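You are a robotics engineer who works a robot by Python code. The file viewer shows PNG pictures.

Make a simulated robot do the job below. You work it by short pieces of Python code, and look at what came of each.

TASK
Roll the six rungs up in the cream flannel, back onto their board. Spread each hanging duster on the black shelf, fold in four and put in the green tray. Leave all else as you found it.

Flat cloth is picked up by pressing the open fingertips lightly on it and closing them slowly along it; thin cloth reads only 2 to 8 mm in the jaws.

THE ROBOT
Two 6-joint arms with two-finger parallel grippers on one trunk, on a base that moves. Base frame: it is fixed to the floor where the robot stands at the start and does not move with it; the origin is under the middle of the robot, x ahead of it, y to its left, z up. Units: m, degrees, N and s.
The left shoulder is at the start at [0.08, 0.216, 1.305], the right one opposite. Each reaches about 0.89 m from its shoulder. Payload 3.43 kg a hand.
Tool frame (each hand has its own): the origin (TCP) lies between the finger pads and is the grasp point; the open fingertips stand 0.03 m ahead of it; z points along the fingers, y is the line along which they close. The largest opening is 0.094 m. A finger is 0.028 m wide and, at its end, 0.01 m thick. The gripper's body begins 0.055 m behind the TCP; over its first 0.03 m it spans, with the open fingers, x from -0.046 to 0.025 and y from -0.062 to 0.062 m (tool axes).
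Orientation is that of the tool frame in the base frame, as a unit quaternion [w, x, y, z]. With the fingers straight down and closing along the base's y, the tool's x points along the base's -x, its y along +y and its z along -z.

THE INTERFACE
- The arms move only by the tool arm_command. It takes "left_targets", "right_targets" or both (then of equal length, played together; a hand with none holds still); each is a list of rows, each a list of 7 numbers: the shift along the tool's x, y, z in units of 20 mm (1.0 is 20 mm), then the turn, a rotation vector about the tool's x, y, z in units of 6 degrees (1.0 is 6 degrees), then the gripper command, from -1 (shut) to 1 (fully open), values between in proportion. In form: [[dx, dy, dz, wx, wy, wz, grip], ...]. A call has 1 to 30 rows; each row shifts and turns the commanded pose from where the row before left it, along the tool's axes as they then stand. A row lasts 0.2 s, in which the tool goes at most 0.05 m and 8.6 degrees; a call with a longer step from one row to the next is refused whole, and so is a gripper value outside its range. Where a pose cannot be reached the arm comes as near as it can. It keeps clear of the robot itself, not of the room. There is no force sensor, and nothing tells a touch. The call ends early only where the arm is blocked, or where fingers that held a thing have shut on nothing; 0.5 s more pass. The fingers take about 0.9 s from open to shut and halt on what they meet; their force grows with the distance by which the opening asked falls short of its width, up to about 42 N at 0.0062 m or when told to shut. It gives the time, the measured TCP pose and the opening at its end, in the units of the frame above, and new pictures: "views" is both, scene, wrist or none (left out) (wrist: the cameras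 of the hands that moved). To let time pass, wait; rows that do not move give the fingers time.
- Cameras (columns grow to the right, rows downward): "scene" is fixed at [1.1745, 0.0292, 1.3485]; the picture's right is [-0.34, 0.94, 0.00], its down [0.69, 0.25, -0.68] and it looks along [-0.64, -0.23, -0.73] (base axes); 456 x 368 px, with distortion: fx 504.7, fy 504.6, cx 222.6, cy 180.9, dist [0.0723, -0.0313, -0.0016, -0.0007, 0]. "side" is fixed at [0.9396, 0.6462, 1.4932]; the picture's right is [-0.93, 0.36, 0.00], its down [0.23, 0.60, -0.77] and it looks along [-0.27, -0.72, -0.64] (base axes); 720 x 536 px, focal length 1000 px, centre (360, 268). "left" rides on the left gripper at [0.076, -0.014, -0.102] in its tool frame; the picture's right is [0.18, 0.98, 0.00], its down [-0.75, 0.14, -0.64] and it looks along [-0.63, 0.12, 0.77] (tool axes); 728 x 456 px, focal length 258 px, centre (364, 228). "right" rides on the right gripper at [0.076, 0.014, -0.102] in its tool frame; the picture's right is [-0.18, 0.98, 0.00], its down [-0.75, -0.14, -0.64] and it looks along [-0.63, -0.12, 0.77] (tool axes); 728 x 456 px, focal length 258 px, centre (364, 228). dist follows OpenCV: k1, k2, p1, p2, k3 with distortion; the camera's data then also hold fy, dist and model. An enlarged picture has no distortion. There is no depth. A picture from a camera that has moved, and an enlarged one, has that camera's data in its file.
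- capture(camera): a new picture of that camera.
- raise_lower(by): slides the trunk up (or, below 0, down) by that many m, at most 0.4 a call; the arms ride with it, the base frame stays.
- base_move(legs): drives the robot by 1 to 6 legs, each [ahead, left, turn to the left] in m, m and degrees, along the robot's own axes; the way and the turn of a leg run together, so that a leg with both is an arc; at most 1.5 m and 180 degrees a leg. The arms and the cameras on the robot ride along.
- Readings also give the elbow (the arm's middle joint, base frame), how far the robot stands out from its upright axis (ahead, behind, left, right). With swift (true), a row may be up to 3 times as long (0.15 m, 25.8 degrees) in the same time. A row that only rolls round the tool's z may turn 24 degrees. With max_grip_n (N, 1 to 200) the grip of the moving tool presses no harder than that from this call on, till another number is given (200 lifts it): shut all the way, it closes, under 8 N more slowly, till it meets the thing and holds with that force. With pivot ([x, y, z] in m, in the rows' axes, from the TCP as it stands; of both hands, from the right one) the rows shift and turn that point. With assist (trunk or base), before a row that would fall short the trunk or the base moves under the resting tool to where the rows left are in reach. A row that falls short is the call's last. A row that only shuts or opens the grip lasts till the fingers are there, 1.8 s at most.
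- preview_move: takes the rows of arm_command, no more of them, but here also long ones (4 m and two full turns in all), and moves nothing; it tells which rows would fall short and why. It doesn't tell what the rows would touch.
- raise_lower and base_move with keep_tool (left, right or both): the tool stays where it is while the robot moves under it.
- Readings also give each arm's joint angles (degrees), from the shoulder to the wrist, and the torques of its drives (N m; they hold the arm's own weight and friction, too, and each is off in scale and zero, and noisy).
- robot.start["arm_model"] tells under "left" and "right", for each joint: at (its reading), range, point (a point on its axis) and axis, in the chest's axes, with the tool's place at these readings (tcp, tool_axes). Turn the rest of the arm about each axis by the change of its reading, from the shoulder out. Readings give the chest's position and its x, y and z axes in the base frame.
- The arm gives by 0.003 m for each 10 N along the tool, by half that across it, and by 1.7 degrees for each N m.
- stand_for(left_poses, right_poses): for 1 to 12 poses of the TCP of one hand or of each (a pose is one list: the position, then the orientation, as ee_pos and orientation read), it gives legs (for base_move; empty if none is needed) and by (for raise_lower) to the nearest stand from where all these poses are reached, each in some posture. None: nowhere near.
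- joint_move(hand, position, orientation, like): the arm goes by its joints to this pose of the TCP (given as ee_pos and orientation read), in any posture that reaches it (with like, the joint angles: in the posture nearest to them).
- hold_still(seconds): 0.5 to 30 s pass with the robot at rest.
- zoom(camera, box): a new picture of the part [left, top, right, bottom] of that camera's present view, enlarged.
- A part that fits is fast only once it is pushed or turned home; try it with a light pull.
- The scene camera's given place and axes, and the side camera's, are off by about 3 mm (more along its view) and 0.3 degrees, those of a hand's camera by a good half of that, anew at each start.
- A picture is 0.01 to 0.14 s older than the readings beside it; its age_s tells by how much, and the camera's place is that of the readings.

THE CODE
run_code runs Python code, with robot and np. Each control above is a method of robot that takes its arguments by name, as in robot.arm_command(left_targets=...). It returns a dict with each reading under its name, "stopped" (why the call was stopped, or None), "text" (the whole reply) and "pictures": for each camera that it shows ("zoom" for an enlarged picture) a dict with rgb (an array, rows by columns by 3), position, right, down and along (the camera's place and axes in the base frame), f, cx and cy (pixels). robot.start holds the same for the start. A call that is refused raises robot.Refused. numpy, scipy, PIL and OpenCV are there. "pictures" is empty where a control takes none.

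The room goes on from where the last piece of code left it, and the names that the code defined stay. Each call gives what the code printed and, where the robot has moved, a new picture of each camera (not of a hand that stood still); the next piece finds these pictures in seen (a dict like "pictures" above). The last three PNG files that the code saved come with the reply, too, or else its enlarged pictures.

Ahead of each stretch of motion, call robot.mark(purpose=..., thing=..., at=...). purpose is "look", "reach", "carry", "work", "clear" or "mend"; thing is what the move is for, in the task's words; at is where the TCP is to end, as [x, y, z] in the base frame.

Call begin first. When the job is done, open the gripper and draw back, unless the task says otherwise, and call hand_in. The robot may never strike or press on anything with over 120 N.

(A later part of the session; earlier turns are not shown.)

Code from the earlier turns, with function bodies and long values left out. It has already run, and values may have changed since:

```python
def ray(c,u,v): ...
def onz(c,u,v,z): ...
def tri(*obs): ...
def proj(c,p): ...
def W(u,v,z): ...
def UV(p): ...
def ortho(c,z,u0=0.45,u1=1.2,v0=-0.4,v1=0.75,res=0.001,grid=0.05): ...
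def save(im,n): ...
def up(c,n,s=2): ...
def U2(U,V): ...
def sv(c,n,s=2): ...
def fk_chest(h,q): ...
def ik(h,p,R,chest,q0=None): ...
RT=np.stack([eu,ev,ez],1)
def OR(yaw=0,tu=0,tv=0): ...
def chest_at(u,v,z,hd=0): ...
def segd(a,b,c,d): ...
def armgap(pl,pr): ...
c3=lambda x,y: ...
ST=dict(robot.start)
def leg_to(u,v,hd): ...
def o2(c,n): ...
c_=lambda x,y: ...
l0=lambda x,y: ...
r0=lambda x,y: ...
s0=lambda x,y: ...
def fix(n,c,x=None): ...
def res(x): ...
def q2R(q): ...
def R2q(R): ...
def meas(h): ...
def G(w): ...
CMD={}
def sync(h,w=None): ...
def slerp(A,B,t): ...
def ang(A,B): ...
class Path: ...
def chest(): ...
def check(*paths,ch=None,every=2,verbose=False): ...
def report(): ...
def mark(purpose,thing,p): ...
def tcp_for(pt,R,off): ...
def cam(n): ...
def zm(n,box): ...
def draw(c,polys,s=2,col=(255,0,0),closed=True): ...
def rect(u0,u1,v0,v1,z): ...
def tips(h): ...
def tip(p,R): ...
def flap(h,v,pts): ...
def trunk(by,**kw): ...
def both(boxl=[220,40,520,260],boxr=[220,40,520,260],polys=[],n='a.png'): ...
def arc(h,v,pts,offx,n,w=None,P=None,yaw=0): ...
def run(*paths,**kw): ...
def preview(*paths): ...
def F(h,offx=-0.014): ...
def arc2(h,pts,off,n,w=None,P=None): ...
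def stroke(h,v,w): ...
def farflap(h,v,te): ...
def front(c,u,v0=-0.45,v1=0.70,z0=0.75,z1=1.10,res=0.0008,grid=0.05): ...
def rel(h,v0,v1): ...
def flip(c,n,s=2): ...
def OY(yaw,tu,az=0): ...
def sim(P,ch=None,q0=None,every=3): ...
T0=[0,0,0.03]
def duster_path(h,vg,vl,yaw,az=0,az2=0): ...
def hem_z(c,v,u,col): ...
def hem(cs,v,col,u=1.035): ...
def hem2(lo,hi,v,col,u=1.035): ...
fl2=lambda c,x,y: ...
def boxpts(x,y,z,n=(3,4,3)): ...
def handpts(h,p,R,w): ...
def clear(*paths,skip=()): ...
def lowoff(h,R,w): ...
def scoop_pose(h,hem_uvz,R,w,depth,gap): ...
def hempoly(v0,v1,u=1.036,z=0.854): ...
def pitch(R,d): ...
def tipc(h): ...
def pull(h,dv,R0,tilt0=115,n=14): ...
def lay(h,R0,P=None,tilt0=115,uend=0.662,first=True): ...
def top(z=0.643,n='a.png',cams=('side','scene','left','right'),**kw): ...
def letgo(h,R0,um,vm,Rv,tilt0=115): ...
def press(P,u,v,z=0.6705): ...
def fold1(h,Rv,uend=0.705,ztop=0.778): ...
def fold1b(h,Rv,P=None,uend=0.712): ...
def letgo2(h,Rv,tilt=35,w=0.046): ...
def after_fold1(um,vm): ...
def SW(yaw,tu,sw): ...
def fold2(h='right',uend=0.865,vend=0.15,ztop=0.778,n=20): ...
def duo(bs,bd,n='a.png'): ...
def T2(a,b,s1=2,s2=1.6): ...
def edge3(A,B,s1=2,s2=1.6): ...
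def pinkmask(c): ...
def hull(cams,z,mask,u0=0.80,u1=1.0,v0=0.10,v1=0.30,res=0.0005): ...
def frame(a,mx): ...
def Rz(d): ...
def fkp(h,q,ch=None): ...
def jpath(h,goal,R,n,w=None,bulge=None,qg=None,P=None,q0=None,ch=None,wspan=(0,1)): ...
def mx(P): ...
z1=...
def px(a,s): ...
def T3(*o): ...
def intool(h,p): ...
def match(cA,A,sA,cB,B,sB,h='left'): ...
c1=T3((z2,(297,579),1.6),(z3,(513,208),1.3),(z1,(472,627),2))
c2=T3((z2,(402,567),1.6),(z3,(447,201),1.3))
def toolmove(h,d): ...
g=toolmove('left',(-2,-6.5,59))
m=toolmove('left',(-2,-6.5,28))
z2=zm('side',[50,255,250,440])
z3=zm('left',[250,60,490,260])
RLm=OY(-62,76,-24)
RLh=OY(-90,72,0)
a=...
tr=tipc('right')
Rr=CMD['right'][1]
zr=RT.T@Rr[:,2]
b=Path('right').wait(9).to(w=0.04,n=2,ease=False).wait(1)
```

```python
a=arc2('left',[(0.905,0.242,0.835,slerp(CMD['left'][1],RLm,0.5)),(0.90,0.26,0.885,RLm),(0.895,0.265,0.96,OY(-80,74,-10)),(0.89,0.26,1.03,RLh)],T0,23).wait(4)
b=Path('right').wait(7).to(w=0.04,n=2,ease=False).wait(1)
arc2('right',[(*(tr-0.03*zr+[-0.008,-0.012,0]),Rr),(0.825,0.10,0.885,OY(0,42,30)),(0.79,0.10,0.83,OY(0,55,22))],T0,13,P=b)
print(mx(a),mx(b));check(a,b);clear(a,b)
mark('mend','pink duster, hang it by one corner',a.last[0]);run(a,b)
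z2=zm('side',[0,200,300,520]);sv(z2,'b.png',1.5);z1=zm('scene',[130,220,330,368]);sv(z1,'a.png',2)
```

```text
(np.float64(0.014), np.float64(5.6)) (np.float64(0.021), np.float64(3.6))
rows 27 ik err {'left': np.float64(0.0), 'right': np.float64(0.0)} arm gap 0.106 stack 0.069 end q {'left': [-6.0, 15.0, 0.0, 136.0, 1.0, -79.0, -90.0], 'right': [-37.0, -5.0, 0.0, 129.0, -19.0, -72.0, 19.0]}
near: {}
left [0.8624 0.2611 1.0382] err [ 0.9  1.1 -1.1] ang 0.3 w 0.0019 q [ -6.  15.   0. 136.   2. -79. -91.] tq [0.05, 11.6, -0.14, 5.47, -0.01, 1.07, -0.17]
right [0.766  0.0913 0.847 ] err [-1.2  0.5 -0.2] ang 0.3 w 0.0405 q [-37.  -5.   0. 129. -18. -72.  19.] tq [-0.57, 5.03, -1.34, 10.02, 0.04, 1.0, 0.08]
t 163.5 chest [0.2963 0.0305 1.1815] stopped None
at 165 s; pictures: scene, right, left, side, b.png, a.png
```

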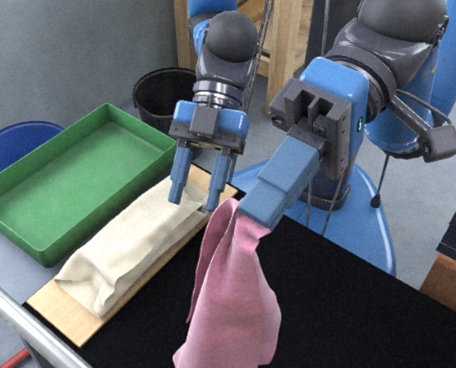

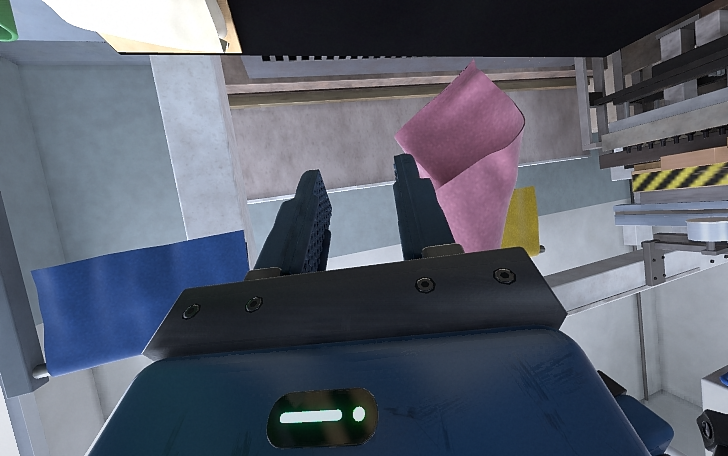

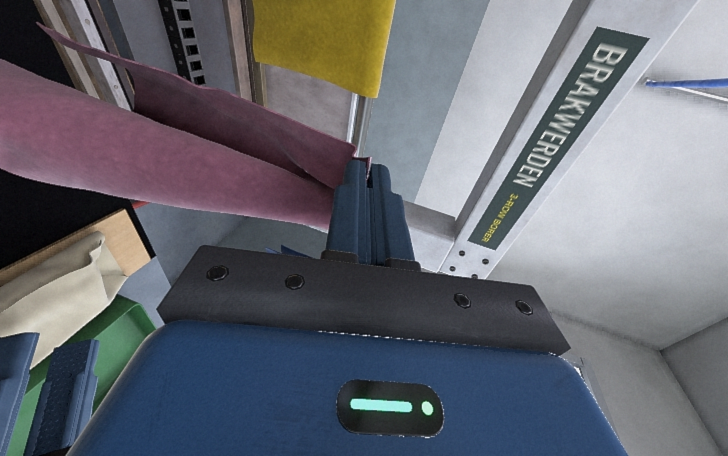

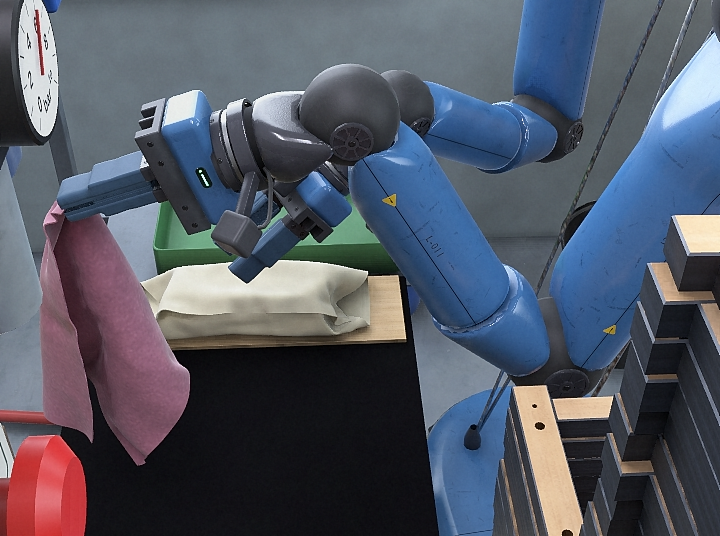

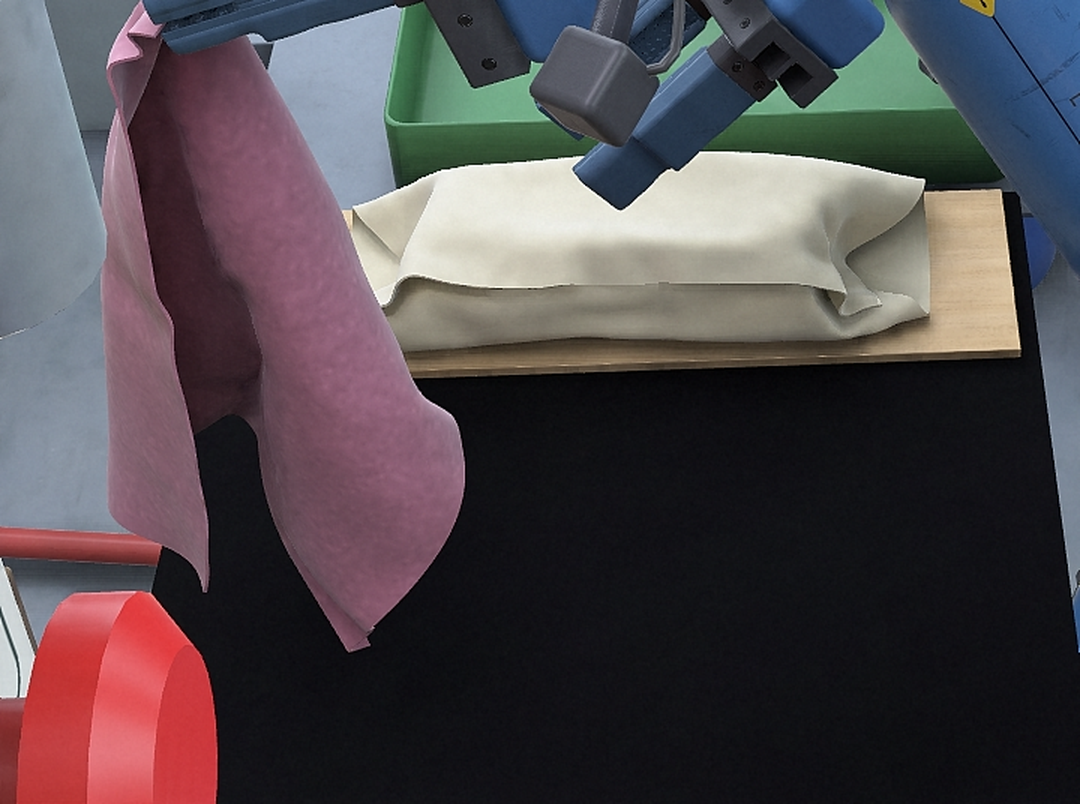

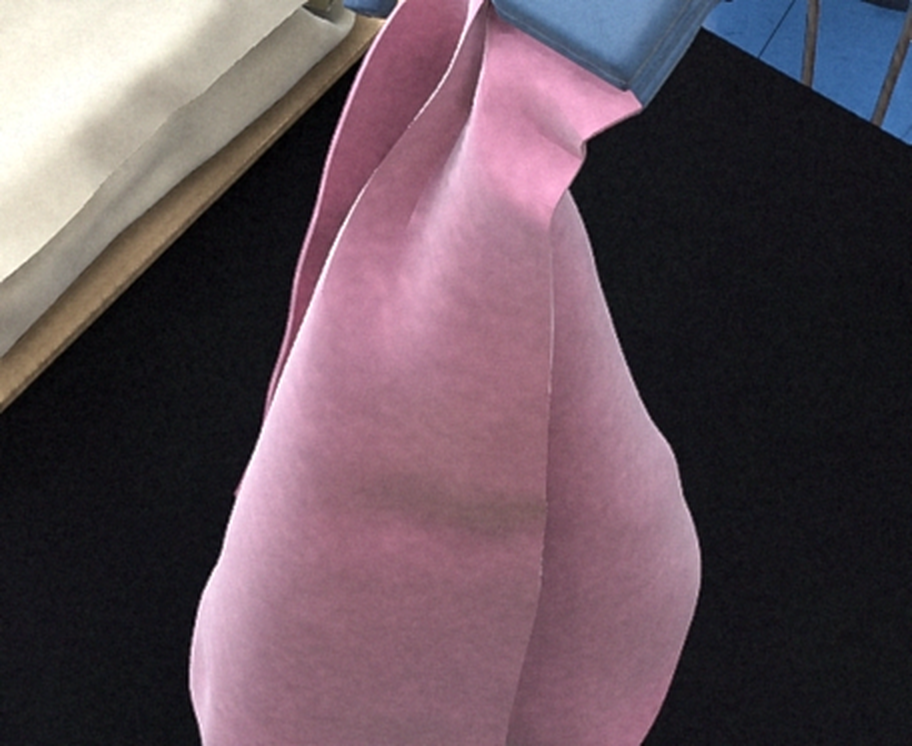

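```python
z3=zm('right',[340,40,560,260]);sv(z3,'c.png',1.6);z1=zm('scene',[150,180,310,368]);sv(z1,'a.png',2.2)
```

```text
at 169 s; pictures: c.png, a.png
```

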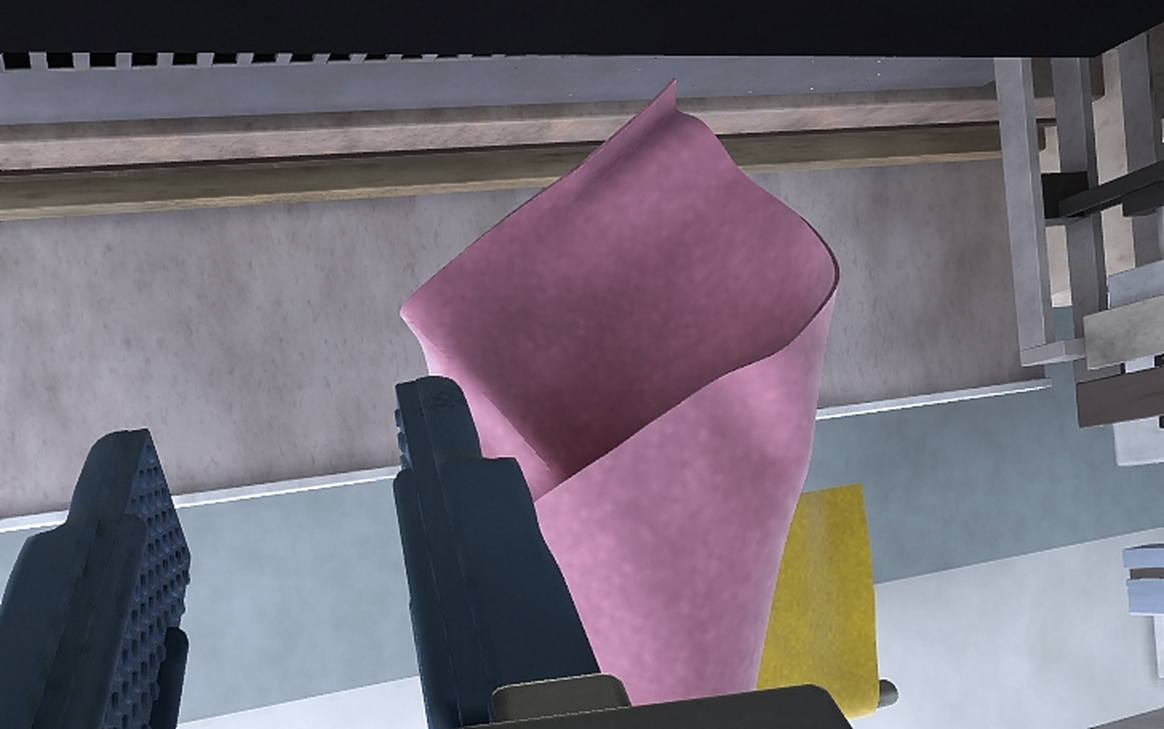

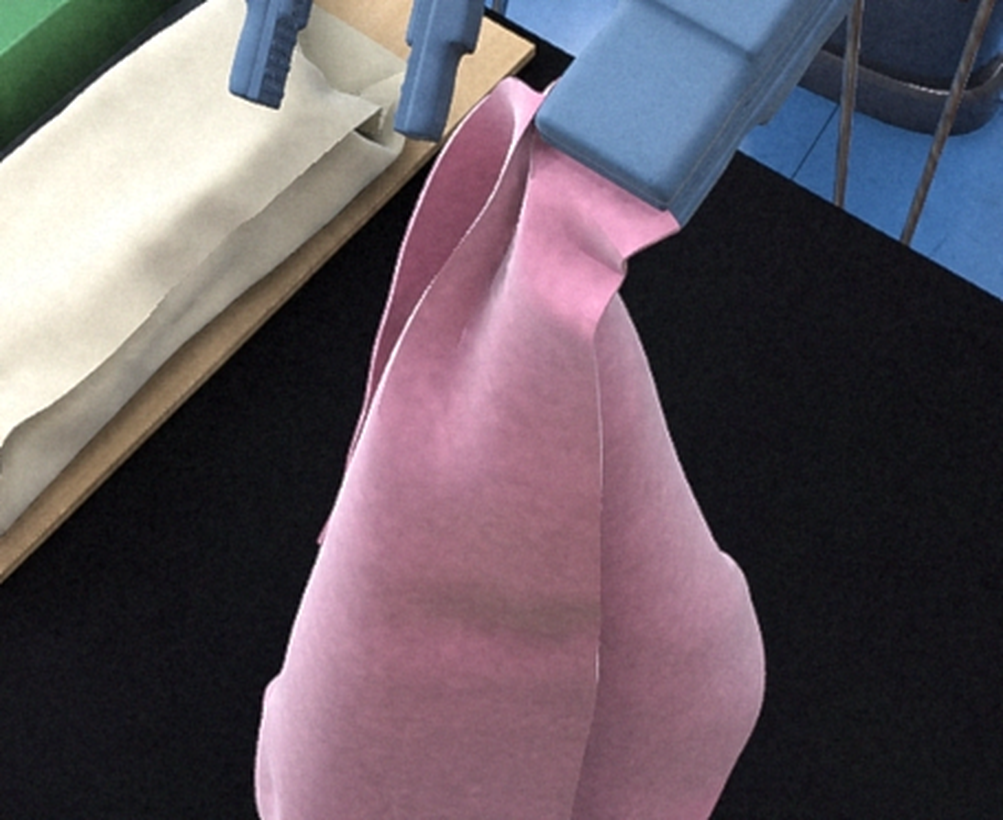

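```python
match(z3,[(720,380),(533,503),(400,590)],1.6,z1,[(319,543)],2.2,'right')
o,d=ray(z1,*px((319,543),2.2));tl=tipc('left')
for z in (0.79,0.80,0.81,0.82): p=UV(o+d*(z-o[2])/d[2]);print(p.round(3),round(np.linalg.norm(p-tl),3),(proj(z3,RT@p)*1.6).round())
print('C4',T3((z3,(675,80),1.6),(z2,(347,652),1.5)))
print('fold',T3((z3,(402,315),1.6),(z1,(262,700),2.2)),T3((z3,(402,315),1.6),(z2,(200,430),1.5)))
print('lobe');match(z2,[(372,630),(430,560),(462,500),(463,440),(450,412),(420,395)],1.5,z3,[(760,185),(820,235),(838,275),(820,315),(780,350),(720,380)],1.6,'right')
for b_,s_ in [((720,380),0.09),((620,445),0.06),((533,503),0.035)]:
    o,d=ray(z3,*px(b_,1.6));o=UV(o);d=RT.T@d;L=np.hypot(0.225,s_);q=o-tl;B_=q@d;t_=-B_-np.sqrt(max(B_*B_-q@q+L*L,0));t2=-B_+np.sqrt(max(B_*B_-q@q+L*L,0));print(b_,(o+d*t_).round(3),(o+d*t2).round(3))
```

```text
(319, 543) [473. 542.] (array([0.9071, 0.1958, 0.8499]), [0.0002, 0.0002]) [-100.1   43.3  137.6]
[0.883 0.172 0.79 ] 0.256 [413. 350.]
[0.887 0.176 0.8  ] 0.245 [424. 385.]
[0.891 0.18  0.81 ] 0.234 [435. 419.]
[0.895 0.184 0.82 ] 0.223 [446. 452.]
C4 (array([0.8764, 0.2681, 0.718 ]), [0.003, 0.003])
fold (array([0.9204, 0.1849, 0.7697]), [0.0023, 0.0023]) (array([0.9377, 0.1932, 0.7667]), [0.0031, 0.0031])
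lobe
   (760, 185) [378. 623.] (array([0.8599, 0.283 , 0.7555]), [0.0, 0.0]) [-16.6 141.7 183.2]
   (820, 235) [372. 630.] (array([0.8576, 0.301 , 0.7725]), [0.0003, 0.0003]) [-33.2 159.3 177.3]
   (838, 275) [436. 550.] (array([0.8344, 0.2797, 0.7915]), [0.0, 0.0]) [-31.8 148.4 142.2]
   (820, 315) [462. 488.] (array([0.8247, 0.261 , 0.8042]), [0.0001, 0.0001]) [-32.9 134.8 121.8]
   (780, 350) [463. 446.] (array([0.8249, 0.2472, 0.812 ]), [0.0001, 0.0001]) [-36.4 121.9 113.1]
   (720, 380) [448. 411.] (array([0.8312, 0.2332, 0.8169]), [0.0001, 0.0001]) [-40.8 106.6 110.7]
(720, 380) [0.783 0.188 0.824] [0.932 0.328 0.801]
(620, 445) [0.799 0.175 0.833] [0.974 0.309 0.818]
(533, 503) [0.809 0.16  0.842] [1.009 0.283 0.837]
at 169 s; pictures: none, as the robot has not moved
```

```python
RL3=Rz(-52)@CMD['left'][1]
a=arc2('left',[(0.92,0.222,1.03,RL3)],T0,15).wait(5)
RR3=frame((0.09,1,-0.05),(0,0,1))
b=jpath('right',tcp_for((0.868,0.10,0.845),RR3,T0),RR3,17,w=0.03,qg=[-10,25,0,80,-90,-70,90])
print(mx(a),mx(b));sim(a,every=5);sim(b);check(a,b);clear(a,b);preview(a,b)
```

```text
(np.float64(0.004), np.float64(4.3)) (np.float64(0.032), np.float64(8.6))
   0 [0.861 0.26  1.039] [ -6.  15.   0. 136.   1. -79. -90.] 0.0 elbow [0.48 0.26 0.84]
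   5 [0.871 0.256 1.039] [   2.   18.    0.  132.   24.  -80. -102.] 0.0 elbow [0.49 0.28 0.85]
   10 [0.888 0.25  1.039] [   9.   24.    0.  120.   50.  -85. -118.] 0.0 elbow [0.52 0.31 0.87]
   15 [0.902 0.244 1.039] [  11.   31.    0.  107.   64.  -91. -129.] 0.0 elbow [0.56 0.32 0.89]
   20 [0.902 0.244 1.039] [  11.   31.    0.  107.   64.  -91. -129.] 0.0 elbow [0.56 0.32 0.89]
left max step [2. 2. 0. 3. 6. 1. 3.] err 0.0 J5 1.0 64.0 J7 -129.0 -90.0
   0 [0.767 0.091 0.847] [-37.  -5.   0. 129. -19. -72.  19.] 0.0 elbow [ 0.41 -0.17  0.82]
   3 [0.838 0.076 0.893] [-32.  -2.   0. 123. -29. -52.  30.] 0.0 elbow [ 0.42 -0.16  0.82]
   6 [0.894 0.063 0.959] [-24.   1.   0. 115. -43. -23.  45.] 0.0 elbow [ 0.44 -0.15  0.82]
   9 [0.91  0.075 0.992] [-16.   6.   0. 105. -59.  10.  63.] 0.0 elbow [ 0.47 -0.15  0.82]
   12 [0.901 0.096 0.957] [ -8.  10.   0.  96. -75.  41.  79.] 0.0 elbow [ 0.5  -0.15  0.83]
   15 [0.88  0.088 0.885] [ -1.  13.   0.  89. -88.  68.  94.] 0.0 elbow [ 0.52 -0.16  0.84]
   17 [0.865 0.07  0.846] [  2.  15.   0.  85. -95.  80. 100.] 0.0 elbow [ 0.53 -0.16  0.84]
right max step [ 3.  1.  0.  3.  5. 11.  6.] err 0.0 J5 -95.0 -19.0 J7 19.0 100.0
rows 20 ik err {'left': np.float64(0.0), 'right': np.float64(0.0)} arm gap 0.173 stack 0.059 end q {'left': [11.0, 31.0, 0.0, 107.0, 64.0, -91.0, -129.0], 'right': [2.0, 15.0, 0.0, 85.0, -95.0, 80.0, 100.0]}
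near: {}
every row is in reach
at 169 s; pictures: scene, side
```

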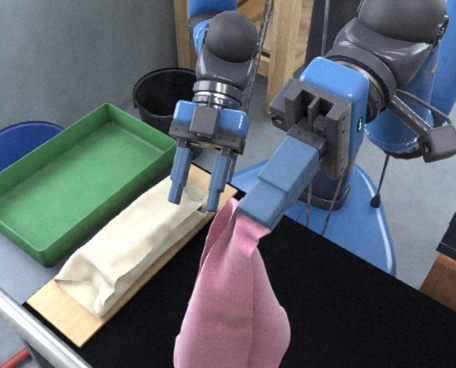

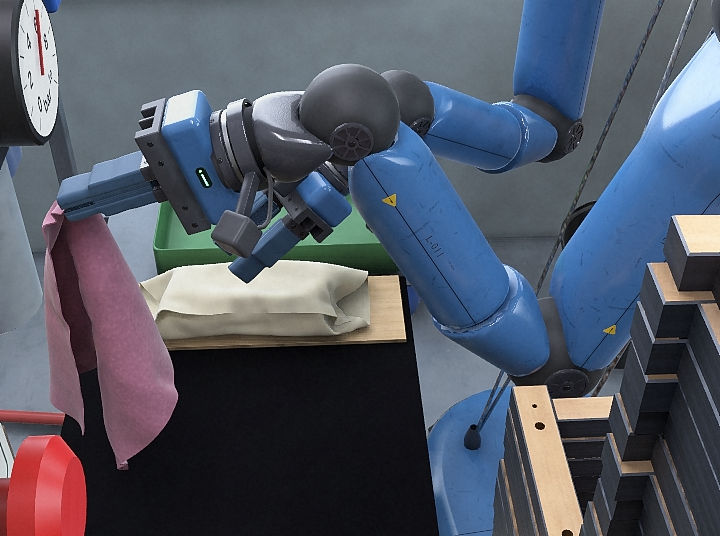

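```python
r=robot.hold_still(seconds=3);ST.update(r)
z3=zm('right',[340,40,560,260]);z1=zm('scene',[150,180,310,368]);z2=zm('side',[0,200,300,520]);z3b=zm('right',[340,40,560,260])
print(np.abs(z3['rgb'].astype(int)-z3b['rgb']).mean(),(pinkmask(z3)^pinkmask(z3b)).sum())
sv(z3,'c.png',1.6);sv(z1,'a.png',2.2);sv(z2,'b.png',1.5)
```

```text
10.922268612235717 257
at 172 s; pictures: scene, side, c.png, a.png, b.png
```

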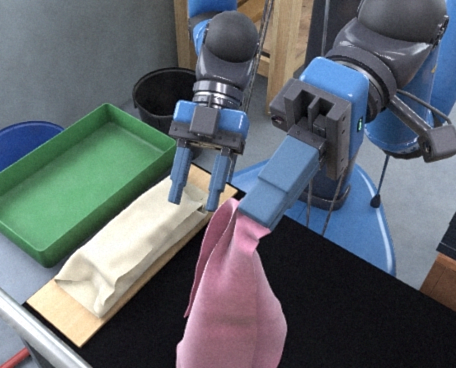

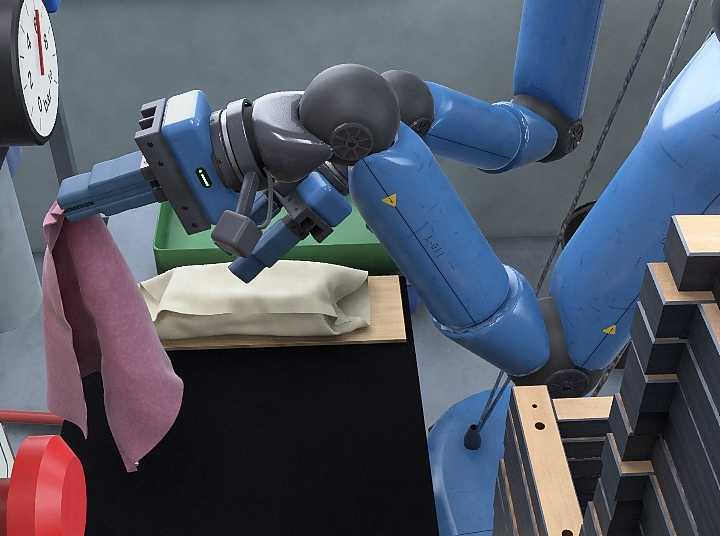

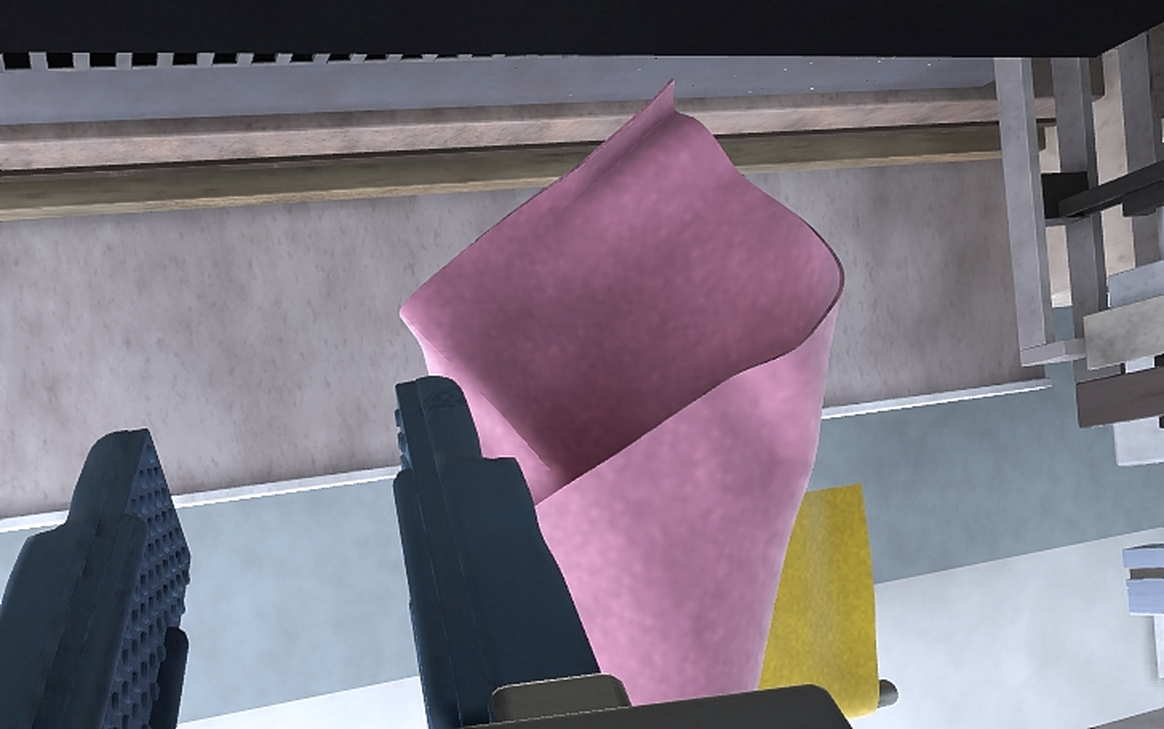

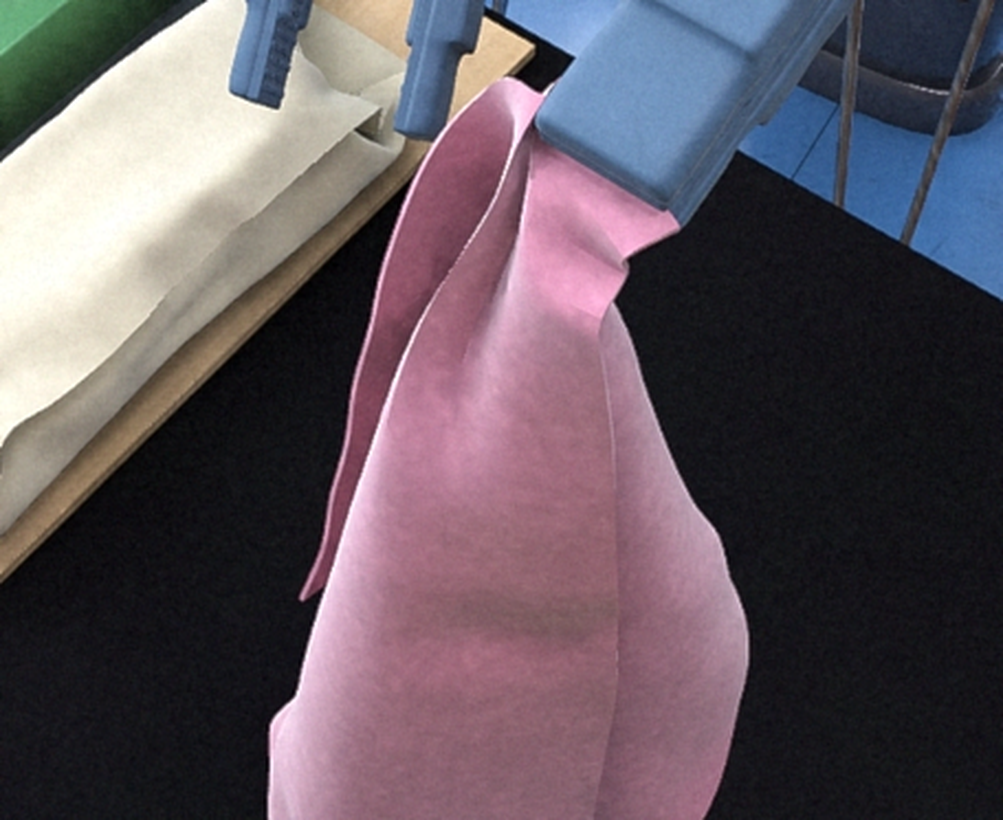

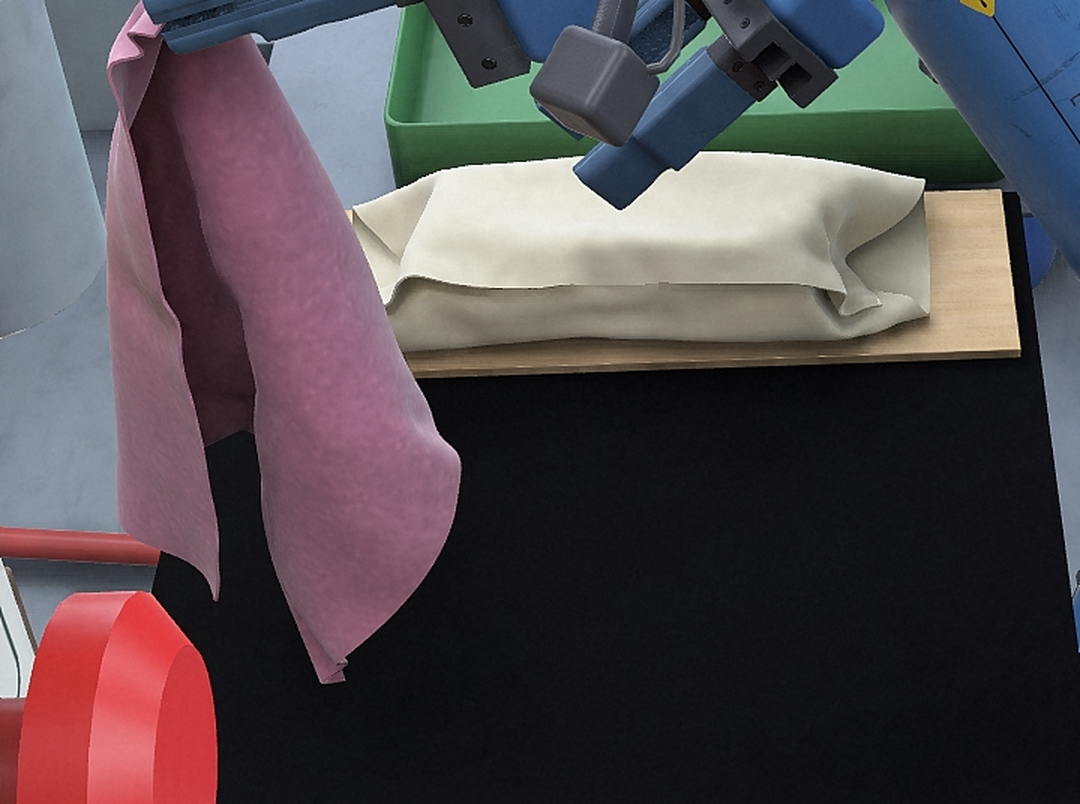

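```python
match(z3,[(725,378),(535,505),(400,595)],1.6,z1,[(303,600),(312,597),(322,590)],2.2,'right')
print('C4',T3((z3,(672,80),1.6),(z2,(322,683),1.5)))
print('lobe');match(z2,[(345,655),(420,580),(455,520),(461,460),(440,435),(420,400)],1.5,z3,[(760,185),(820,235),(843,275),(825,315),(785,352),(725,378)],1.6,'right')
RR3=frame((0.09,1,-0.05),(0,0,1))
b=jpath('right',tcp_for((0.868,0.10,0.845),RR3,T0),RR3,17,w=0.03,qg=[0,15,0,85,85,-80,-80])
print(mx(a),mx(b));sim(b,every=2);check(a,b);clear(a,b)
```

```text
(303, 600) [474. 545.] (array([0.9217, 0.2035, 0.8513]), [0.0001, 0.0001]) [-110.5   44.8  150.2]
   (312, 597) [479. 542.] (array([0.9195, 0.2043, 0.8504]), [0.0001, 0.0001]) [-108.8   46.4  149.3]
   (322, 590) [484. 539.] (array([0.9162, 0.2046, 0.8496]), [0.0002, 0.0002]) [-106.5   47.9  147.4]
C4 (array([0.8865, 0.277 , 0.7116]), [0.0022, 0.0022])
lobe
   (760, 185) [386. 614.] (array([0.8569, 0.2798, 0.7568]), [0.0, 0.0]) [-15.2 139.8 179.2]
   (820, 235) [415. 585.] (array([0.843 , 0.2845, 0.7775]), [0.0002, 0.0002]) [-25.8 149.4 158.2]
   (843, 275) [437. 551.] (array([0.8337, 0.2807, 0.7918]), [0.0, 0.0]) [-31.7 149.5 141.8]
   (825, 315) [457. 495.] (array([0.8262, 0.2645, 0.8039]), [0.0, 0.0]) [-34.1 137.3 124.1]
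   (785, 352) [455. 453.] (array([0.8273, 0.251 , 0.8123]), [0.0, 0.0]) [-38.6 124.4 115.9]
   (725, 378) [434. 424.] (array([0.8359, 0.2391, 0.8159]), [0.0, 0.0]) [-43.6 110.2 116.7]
(np.float64(0.004), np.float64(4.3)) (np.float64(0.018), np.float64(6.2))
   0 [0.767 0.091 0.847] [-37.  -5.   0. 129. -19. -72.  19.] 0.0 elbow [ 0.41 -0.17  0.82]
   2 [0.773 0.1   0.824] [-34.  -3.   0. 125. -10. -73.  11.] 0.0 elbow [ 0.41 -0.16  0.82]
   4 [0.779 0.11  0.799] [-29.  -1.   0. 120.   1. -74.  -0.] 0.0 elbow [ 0.43 -0.16  0.82]
   6 [0.786 0.12  0.779] [-24.   1.   0. 115.  15. -75. -13.] 0.0 elbow [ 0.44 -0.15  0.82]
   8 [0.794 0.126 0.771] [-19.   4.   0. 109.  30. -76. -27.] 0.0 elbow [ 0.46 -0.15  0.82]
   10 [0.806 0.126 0.776] [-13.   7.   0. 102.  45. -77. -41.] 0.0 elbow [ 0.48 -0.15  0.83]
   12 [0.823 0.117 0.793] [ -8.  10.   0.  96.  59. -78. -55.] 0.0 elbow [ 0.5  -0.15  0.83]
   14 [0.841 0.1   0.816] [ -3.  12.   0.  91.  71. -79. -67.] 0.0 elbow [ 0.51 -0.15  0.83]
   16 [0.858 0.08  0.838] [  1.  14.   0.  87.  82. -80. -76.] 0.0 elbow [ 0.52 -0.16  0.84]
   17 [0.865 0.07  0.846] [  2.  15.   0.  85.  85. -80. -80.] 0.0 elbow [ 0.53 -0.16  0.84]
right max step [3. 1. 0. 3. 8. 1. 7.] err 0.0 J5 -19.0 85.0 J7 -80.0 19.0
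rows 20 ik err {'left': np.float64(0.0), 'right': np.float64(0.0)} arm gap 0.23 stack 0.059 end q {'left': [11.0, 31.0, 0.0, 107.0, 64.0, -91.0, -129.0], 'right': [2.0, 15.0, 0.0, 85.0, 85.0, -80.0, -80.0]}
near: {}
at 172 s; pictures: none, as the robot has not moved
```

```python
RL3=Rz(-60)@CMD['left'][1]
a=arc2('left',[(0.92,0.212,1.03,RL3)],T0,17).wait(3)
RR3=frame((-0.03,1,-0.03),(0,0,1))
b=jpath('right',tcp_for((0.885,0.085,0.86),RR3,T0),RR3,17,w=0.024,qg=[0,15,0,85,85,-80,-80],bulge=[0,3,0,4,0,6,0])
print(mx(a),mx(b));sim(a,every=0);sim(b,every=4);check(a,b);clear(a,b);preview(a,b)
```

```text
(np.float64(0.004), np.float64(4.4)) (np.float64(0.015), np.float64(6.0))
left max step [2. 2. 0. 3. 6. 2. 3.] err 0.0 J5 1.0 69.0 J7 -134.0 -90.0
   0 [0.767 0.091 0.847] [-37.  -5.   0. 129. -19. -72.  19.] 0.0 elbow [ 0.41 -0.17  0.82]
   4 [0.801 0.124 0.838] [-29.   2.   0. 121.   2. -72.  -0.] 0.0 elbow [ 0.44 -0.14  0.82]
   8 [0.841 0.141 0.833] [-18.  11.   0. 108.  31. -74. -28.] 0.0 elbow [ 0.5  -0.13  0.83]
   12 [0.87  0.118 0.84 ] [ -6.  17.   0.  92.  61. -80. -56.] 0.0 elbow [ 0.54 -0.14  0.85]
   16 [0.884 0.067 0.857] [  3.  22.   0.  78.  84. -88. -78.] 0.0 elbow [ 0.57 -0.16  0.86]
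   17 [0.886 0.055 0.861] [  4.  22.   0.  76.  88. -89. -82.] 0.0 elbow [ 0.57 -0.17  0.86]
right max step [3. 2. 0. 4. 8. 2. 7.] err 0.0 J5 -19.0 88.0 J7 -82.0 19.0
rows 20 ik err {'left': np.float64(0.0), 'right': np.float64(0.0)} arm gap 0.23 stack 0.06 end q {'left': [11.0, 34.0, 0.0, 101.0, 69.0, -95.0, -134.0], 'right': [4.0, 22.0, 0.0, 76.0, 88.0, -89.0, -82.0]}
near: {}
every row is in reach
at 172 s; pictures: scene, side
```

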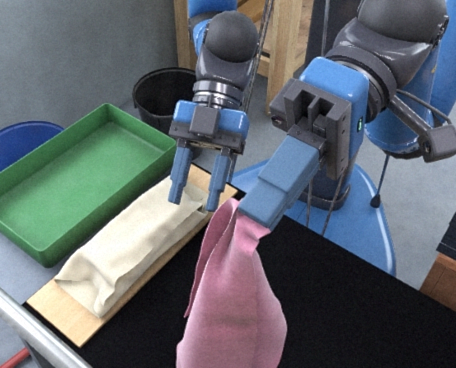

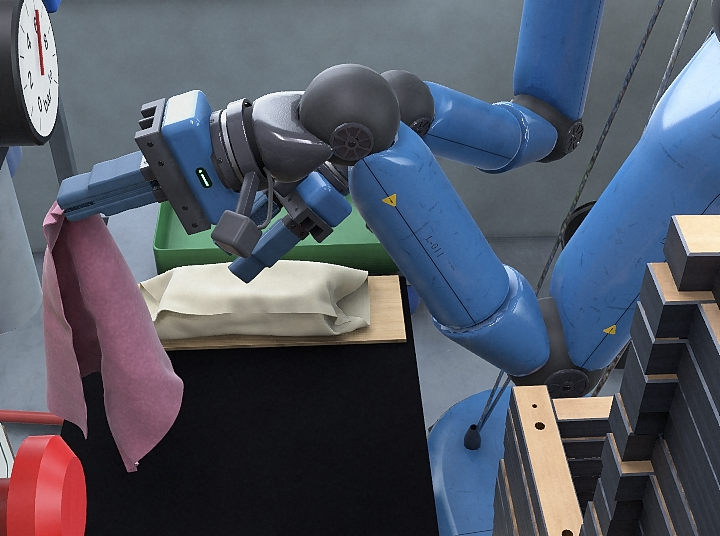

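```python
b=arc2('right',[(0.835,0.085,0.845,slerp(CMD['right'][1],RR3,0.5)),(0.885,0.085,0.86,RR3)],T0,16,w=0.024)
print(mx(b));sim(b,every=4);check(a,b);clear(a,b)
if mx(b)[1]<8.6:
    mark('mend','pink duster, reach for the second hem corner',b.last[0]);run(a,b);ST.update(robot.hold_still(seconds=2.5))
    z3=zm('right',[250,60,490,260]);z1=zm('scene',[90,220,270,368]);z2=zm('side',[0,200,240,480])
    sv(z3,'c.png',1.6);sv(z1,'a.png',2.2);sv(z2,'b.png',1.5)
```

```text
(np.float64(0.01), np.float64(6.0))
   0 [0.767 0.091 0.847] [-37.  -5.   0. 129. -19. -72.  19.] 0.0 elbow [ 0.41 -0.17  0.82]
   4 [0.787 0.076 0.851] [-23.  -8.   0. 128.   8. -60.  -4.] 0.0 elbow [ 0.39 -0.18  0.82]
   8 [0.821 0.06  0.854] [ -5.  -2.   0. 117.  52. -63. -43.] 0.0 elbow [ 0.42 -0.17  0.82]
   12 [0.859 0.055 0.858] [  3.  10.   0.  96.  78. -78. -68.] 0.0 elbow [ 0.5  -0.17  0.83]
   16 [0.886 0.055 0.861] [  4.  22.   0.  76.  88. -89. -82.] 0.0 elbow [ 0.57 -0.17  0.86]
right max step [ 5.  3.  0.  6. 11.  4. 10.] err 0.0 J5 -19.0 88.0 J7 -82.0 19.0
rows 20 ik err {'left': np.float64(0.0), 'right': np.float64(0.0)} arm gap 0.23 stack 0.06 end q {'left': [11.0, 34.0, 0.0, 101.0, 69.0, -95.0, -134.0], 'right': [4.0, 22.0, 0.0, 76.0, 88.0, -89.0, -82.0]}
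near: {}
left [0.9067 0.2381 1.0391] err [ 1.   1.4 -0.2] ang 0.2 w 0.0019 q [  11.   34.    0.  101.   69.  -95. -134.] tq [-0.23, 16.91, -0.11, 6.15, 0.72, 0.83, -0.11]
right [0.8859 0.056  0.8606] err [ 0.   1.  -0.3] ang 0.3 w 0.0235 q [  4.  22.   0.  76.  88. -89. -82.] tq [-0.62, 10.61, -1.34, 9.82, 1.33, 0.23, 0.14]
t 176.1 chest [0.2965 0.0305 1.1815] stopped None
at 179 s; pictures: scene, right, left, side, c.png, a.png, b.png
```

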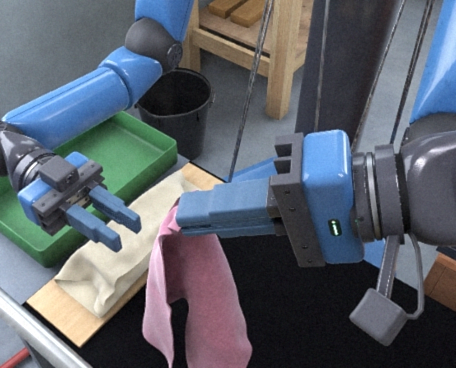

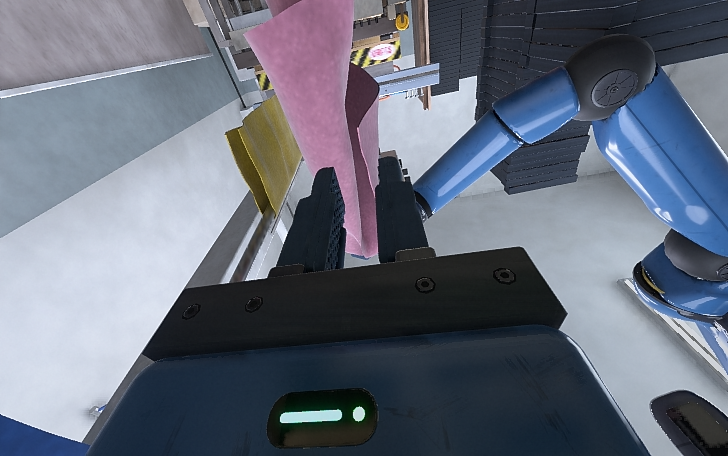

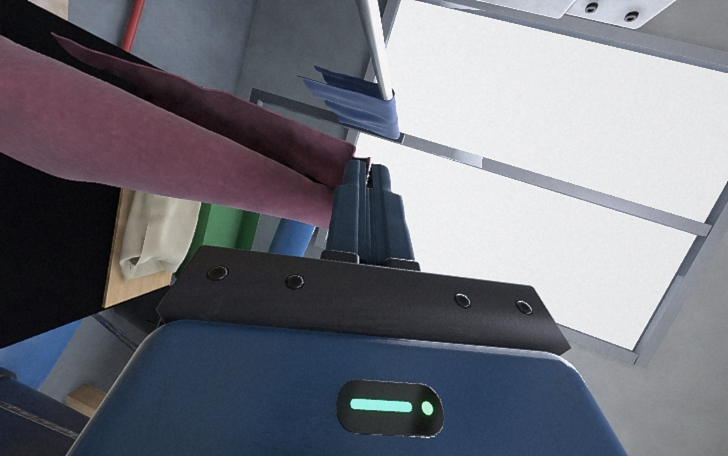

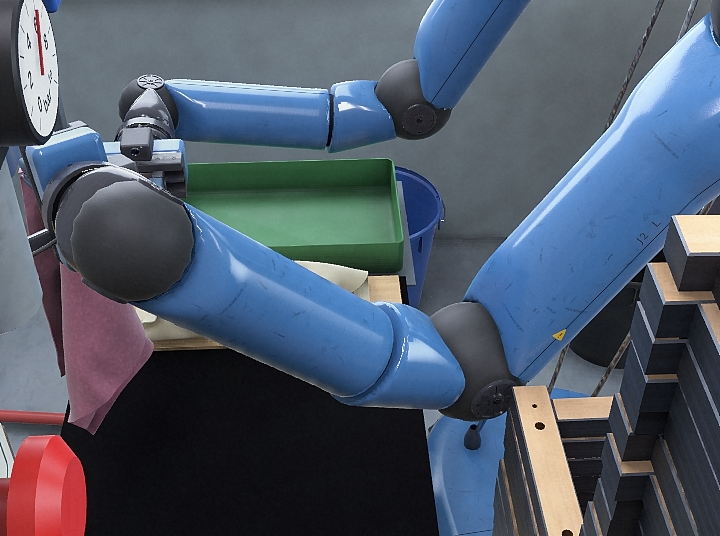

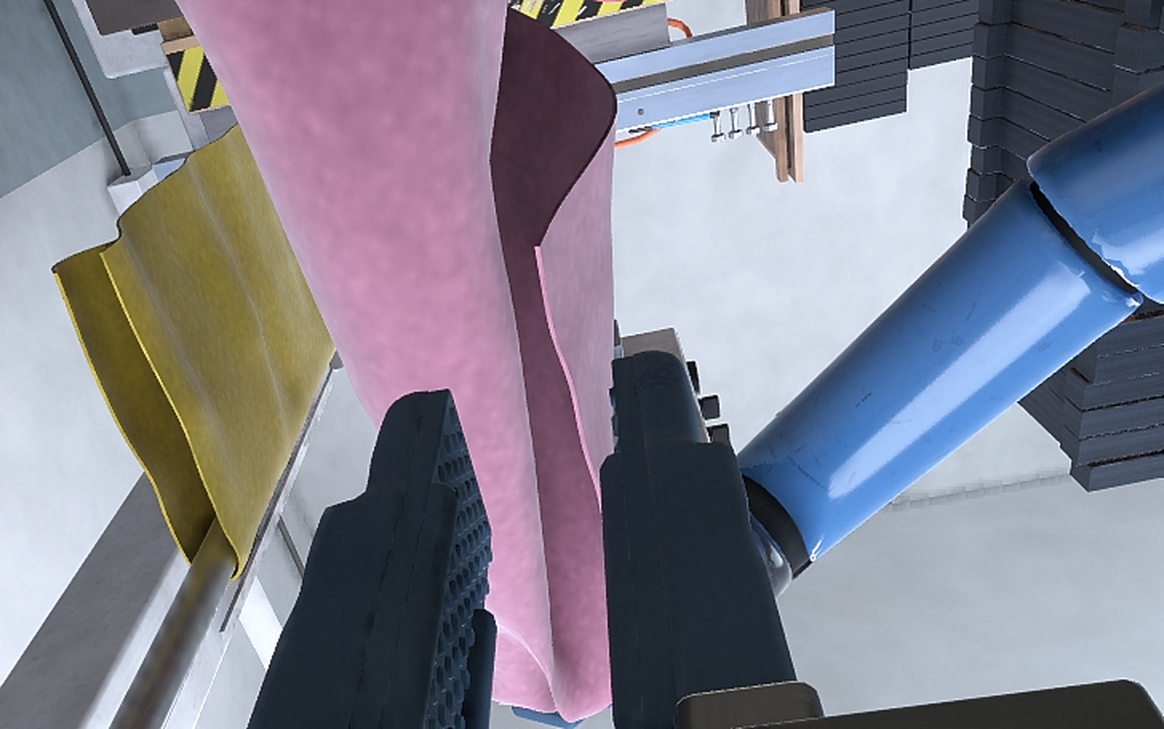

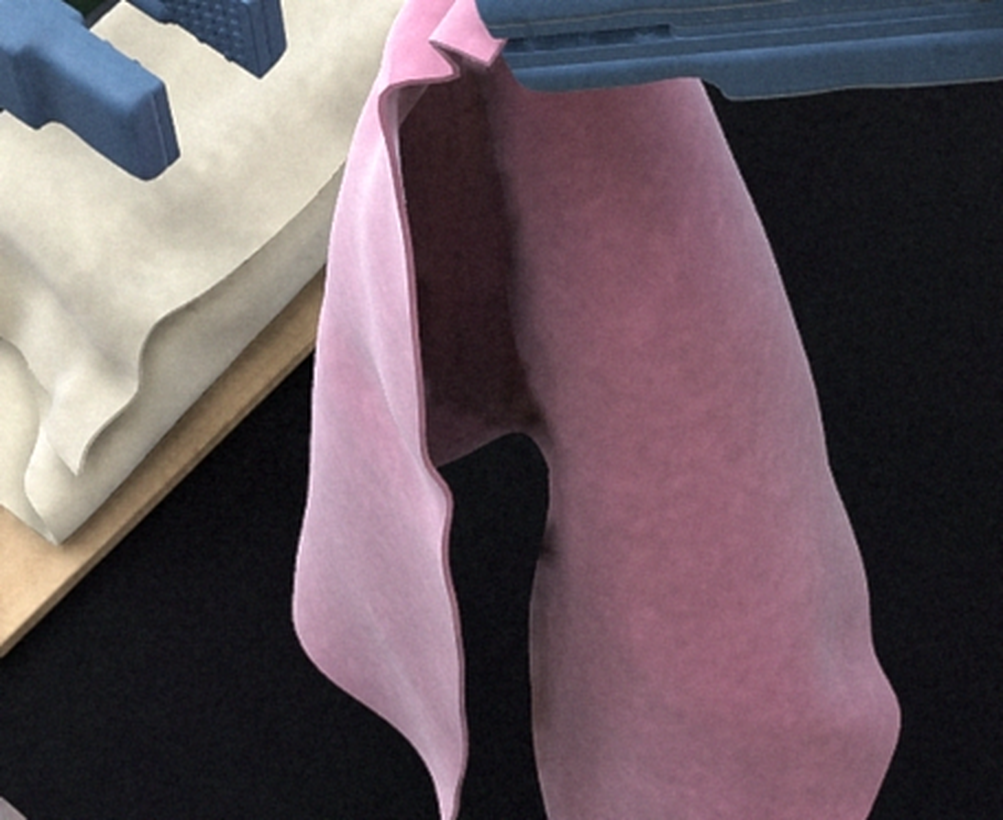

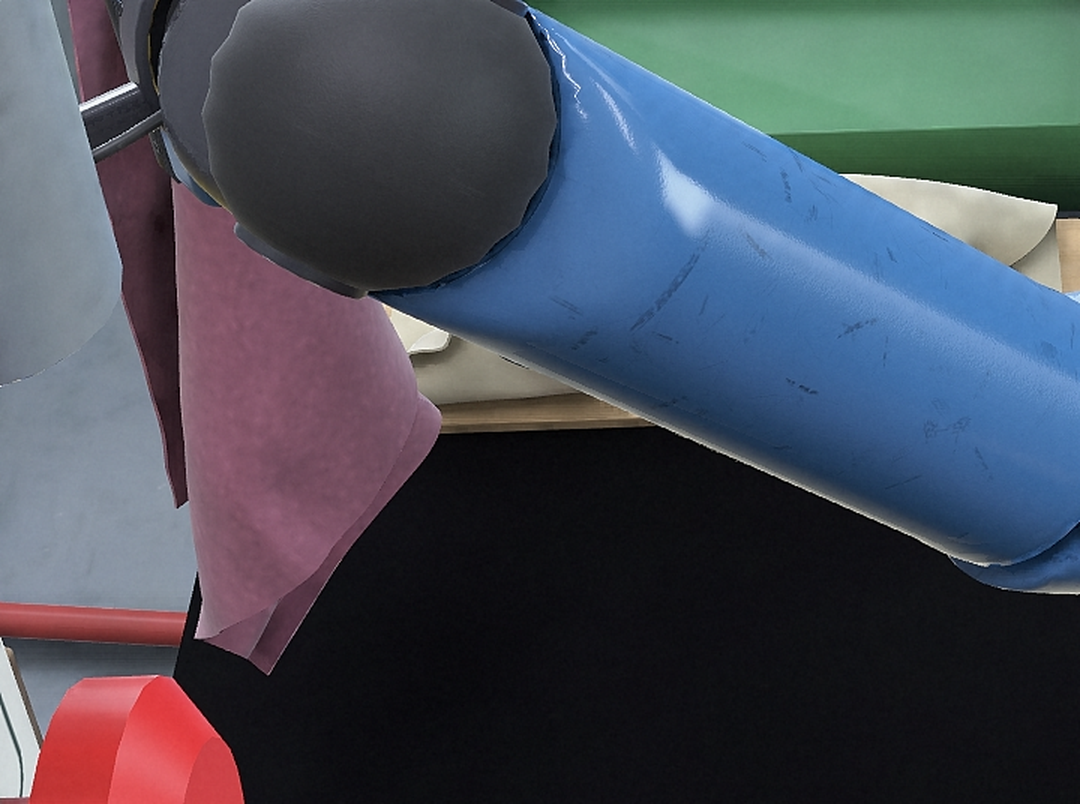

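```python
zs=dict(zm('scene',[150,180,310,368]));Q=Rz(-60);t0_=W(0.89,0.26,1.03);t1_=W(0.92,0.212,1.03)
zs['position']=t1_+Q@(np.array(zs['position'])-t0_)
for k in ('right','down','along'): zs[k]=Q@np.array(zs[k])
c1=T3((zs,(303,600),2.2),(z3,(538,246),1.6));print(c1,intool('right',c1[0]))
print('hem');match(zs,[(303,600),(318,570),(330,510),(347,430),(362,350),(385,250),(415,175)],2.2,z3,[(541,280),(548,318),(565,370),(580,420),(598,500)],1.6,'right')
print('fold silhouette rays at tool z')
o=np.array(z3['position']);t,R=meas('right')
for b_ in [(490,160),(505,240),(518,320),(530,430),(540,520)]:
    o,d=ray(z3,*px(b_,1.6));oo=R.T@(o-t);dd=R.T@d;print(b_,[((oo+dd*(zz-oo[2])/dd[2])*1000).round(0).tolist() for zz in (0.08,0.10,0.12)])
print('bottom edge')
for b_ in [(550,222),(570,190),(600,140),(615,100)]:
    o,d=ray(z3,*px(b_,1.6));oo=R.T@(o-t);dd=R.T@d;print(b_,[((oo+dd*(zz-oo[2])/dd[2])*1000).round(0).tolist() for zz in (0.10,0.12,0.14,0.18)])
```

```text
(array([0.8859, 0.1564, 0.8502]), [0.0004, 0.0004]) [  7.2  -3.2 100.6]
hem
   (541, 280) [313. 580.] (array([0.8866, 0.1593, 0.8585]), [0.0, 0.0]) [ -1.2  -3.9 103.2]
   (548, 318) [320. 558.] (array([0.8868, 0.1617, 0.8681]), [0.0, 0.0]) [-10.9  -4.2 105.3]
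   (565, 370) [328. 518.] (array([0.8856, 0.1648, 0.8824]), [0.0, 0.0]) [-25.3  -3.  108. ]
   (580, 420) [337. 477.] (array([0.8846, 0.1679, 0.8976]), [0.0001, 0.0001]) [-40.6  -2.  110.6]
   (598, 500) [352. 402.] (array([0.884 , 0.1729, 0.9247]), [0.0, 0.0]) [-67.8  -1.5 114.8]
fold silhouette rays at tool z
(490, 160) [[30.0, -7.0, 80.0], [26.0, -9.0, 100.0], [21.0, -11.0, 120.0]]
(505, 240) [[16.0, -7.0, 80.0], [10.0, -9.0, 100.0], [3.0, -12.0, 120.0]]
(518, 320) [[0.0, -8.0, 80.0], [-8.0, -10.0, 100.0], [-16.0, -13.0, 120.0]]
(530, 430) [[-25.0, -11.0, 80.0], [-35.0, -13.0, 100.0], [-46.0, -16.0, 120.0]]
(540, 520) [[-48.0, -13.0, 80.0], [-61.0, -16.0, 100.0], [-75.0, -19.0, 120.0]]
bottom edge
(550, 222) [[12.0, 1.0, 100.0], [5.0, -1.0, 120.0], [-1.0, -2.0, 140.0], [-13.0, -5.0, 180.0]]
(570, 190) [[17.0, 6.0, 100.0], [11.0, 5.0, 120.0], [6.0, 4.0, 140.0], [-5.0, 2.0, 180.0]]
(600, 140) [[25.0, 13.0, 100.0], [20.0, 13.0, 120.0], [16.0, 13.0, 140.0], [6.0, 13.0, 180.0]]
(615, 100) [[32.0, 17.0, 100.0], [27.0, 18.0, 120.0], [23.0, 18.0, 140.0], [15.0, 18.0, 180.0]]
at 179 s; pictures: 274_zoom.png
```

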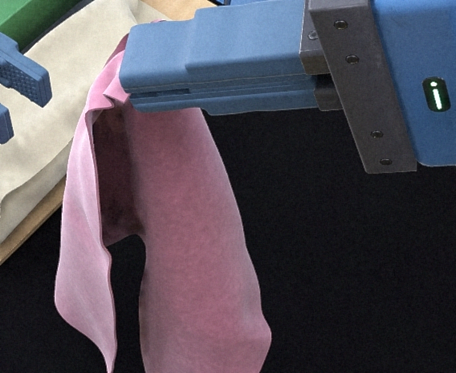

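```python
g=toolmove('right',(-8,3.5,95));m=toolmove('right',(-8,3.5,58))
b=Path('right').to(m,n=4,ease=False).to(g,n=6,ease=False)
mark('mend','pink duster, grip the second hem corner',g);run(b)
z3=zm('right',[290,90,440,240]);sv(z3,'c.png',1.4)
```

```text
left [0.9067 0.2381 1.039 ] err [ 1.   1.4 -0.3] ang 0.2 w 0.0019 q [  11.   34.    0.  101.   69.  -95. -134.] tq [0.0, 17.78, -0.08, 6.07, 0.85, 0.76, -0.16]
right [0.8798 0.1512 0.8652] err [ 0.3  1.1 -0.8] ang 0.3 w 0.0235 q [ -7.  24.   0.  74.  86. -78. -81.] tq [-0.93, 11.54, -1.28, 10.01, 1.35, 0.23, 0.12]
t 181.2 chest [0.2965 0.0306 1.1815] stopped None
at 182 s; pictures: scene, right, side, c.png
```

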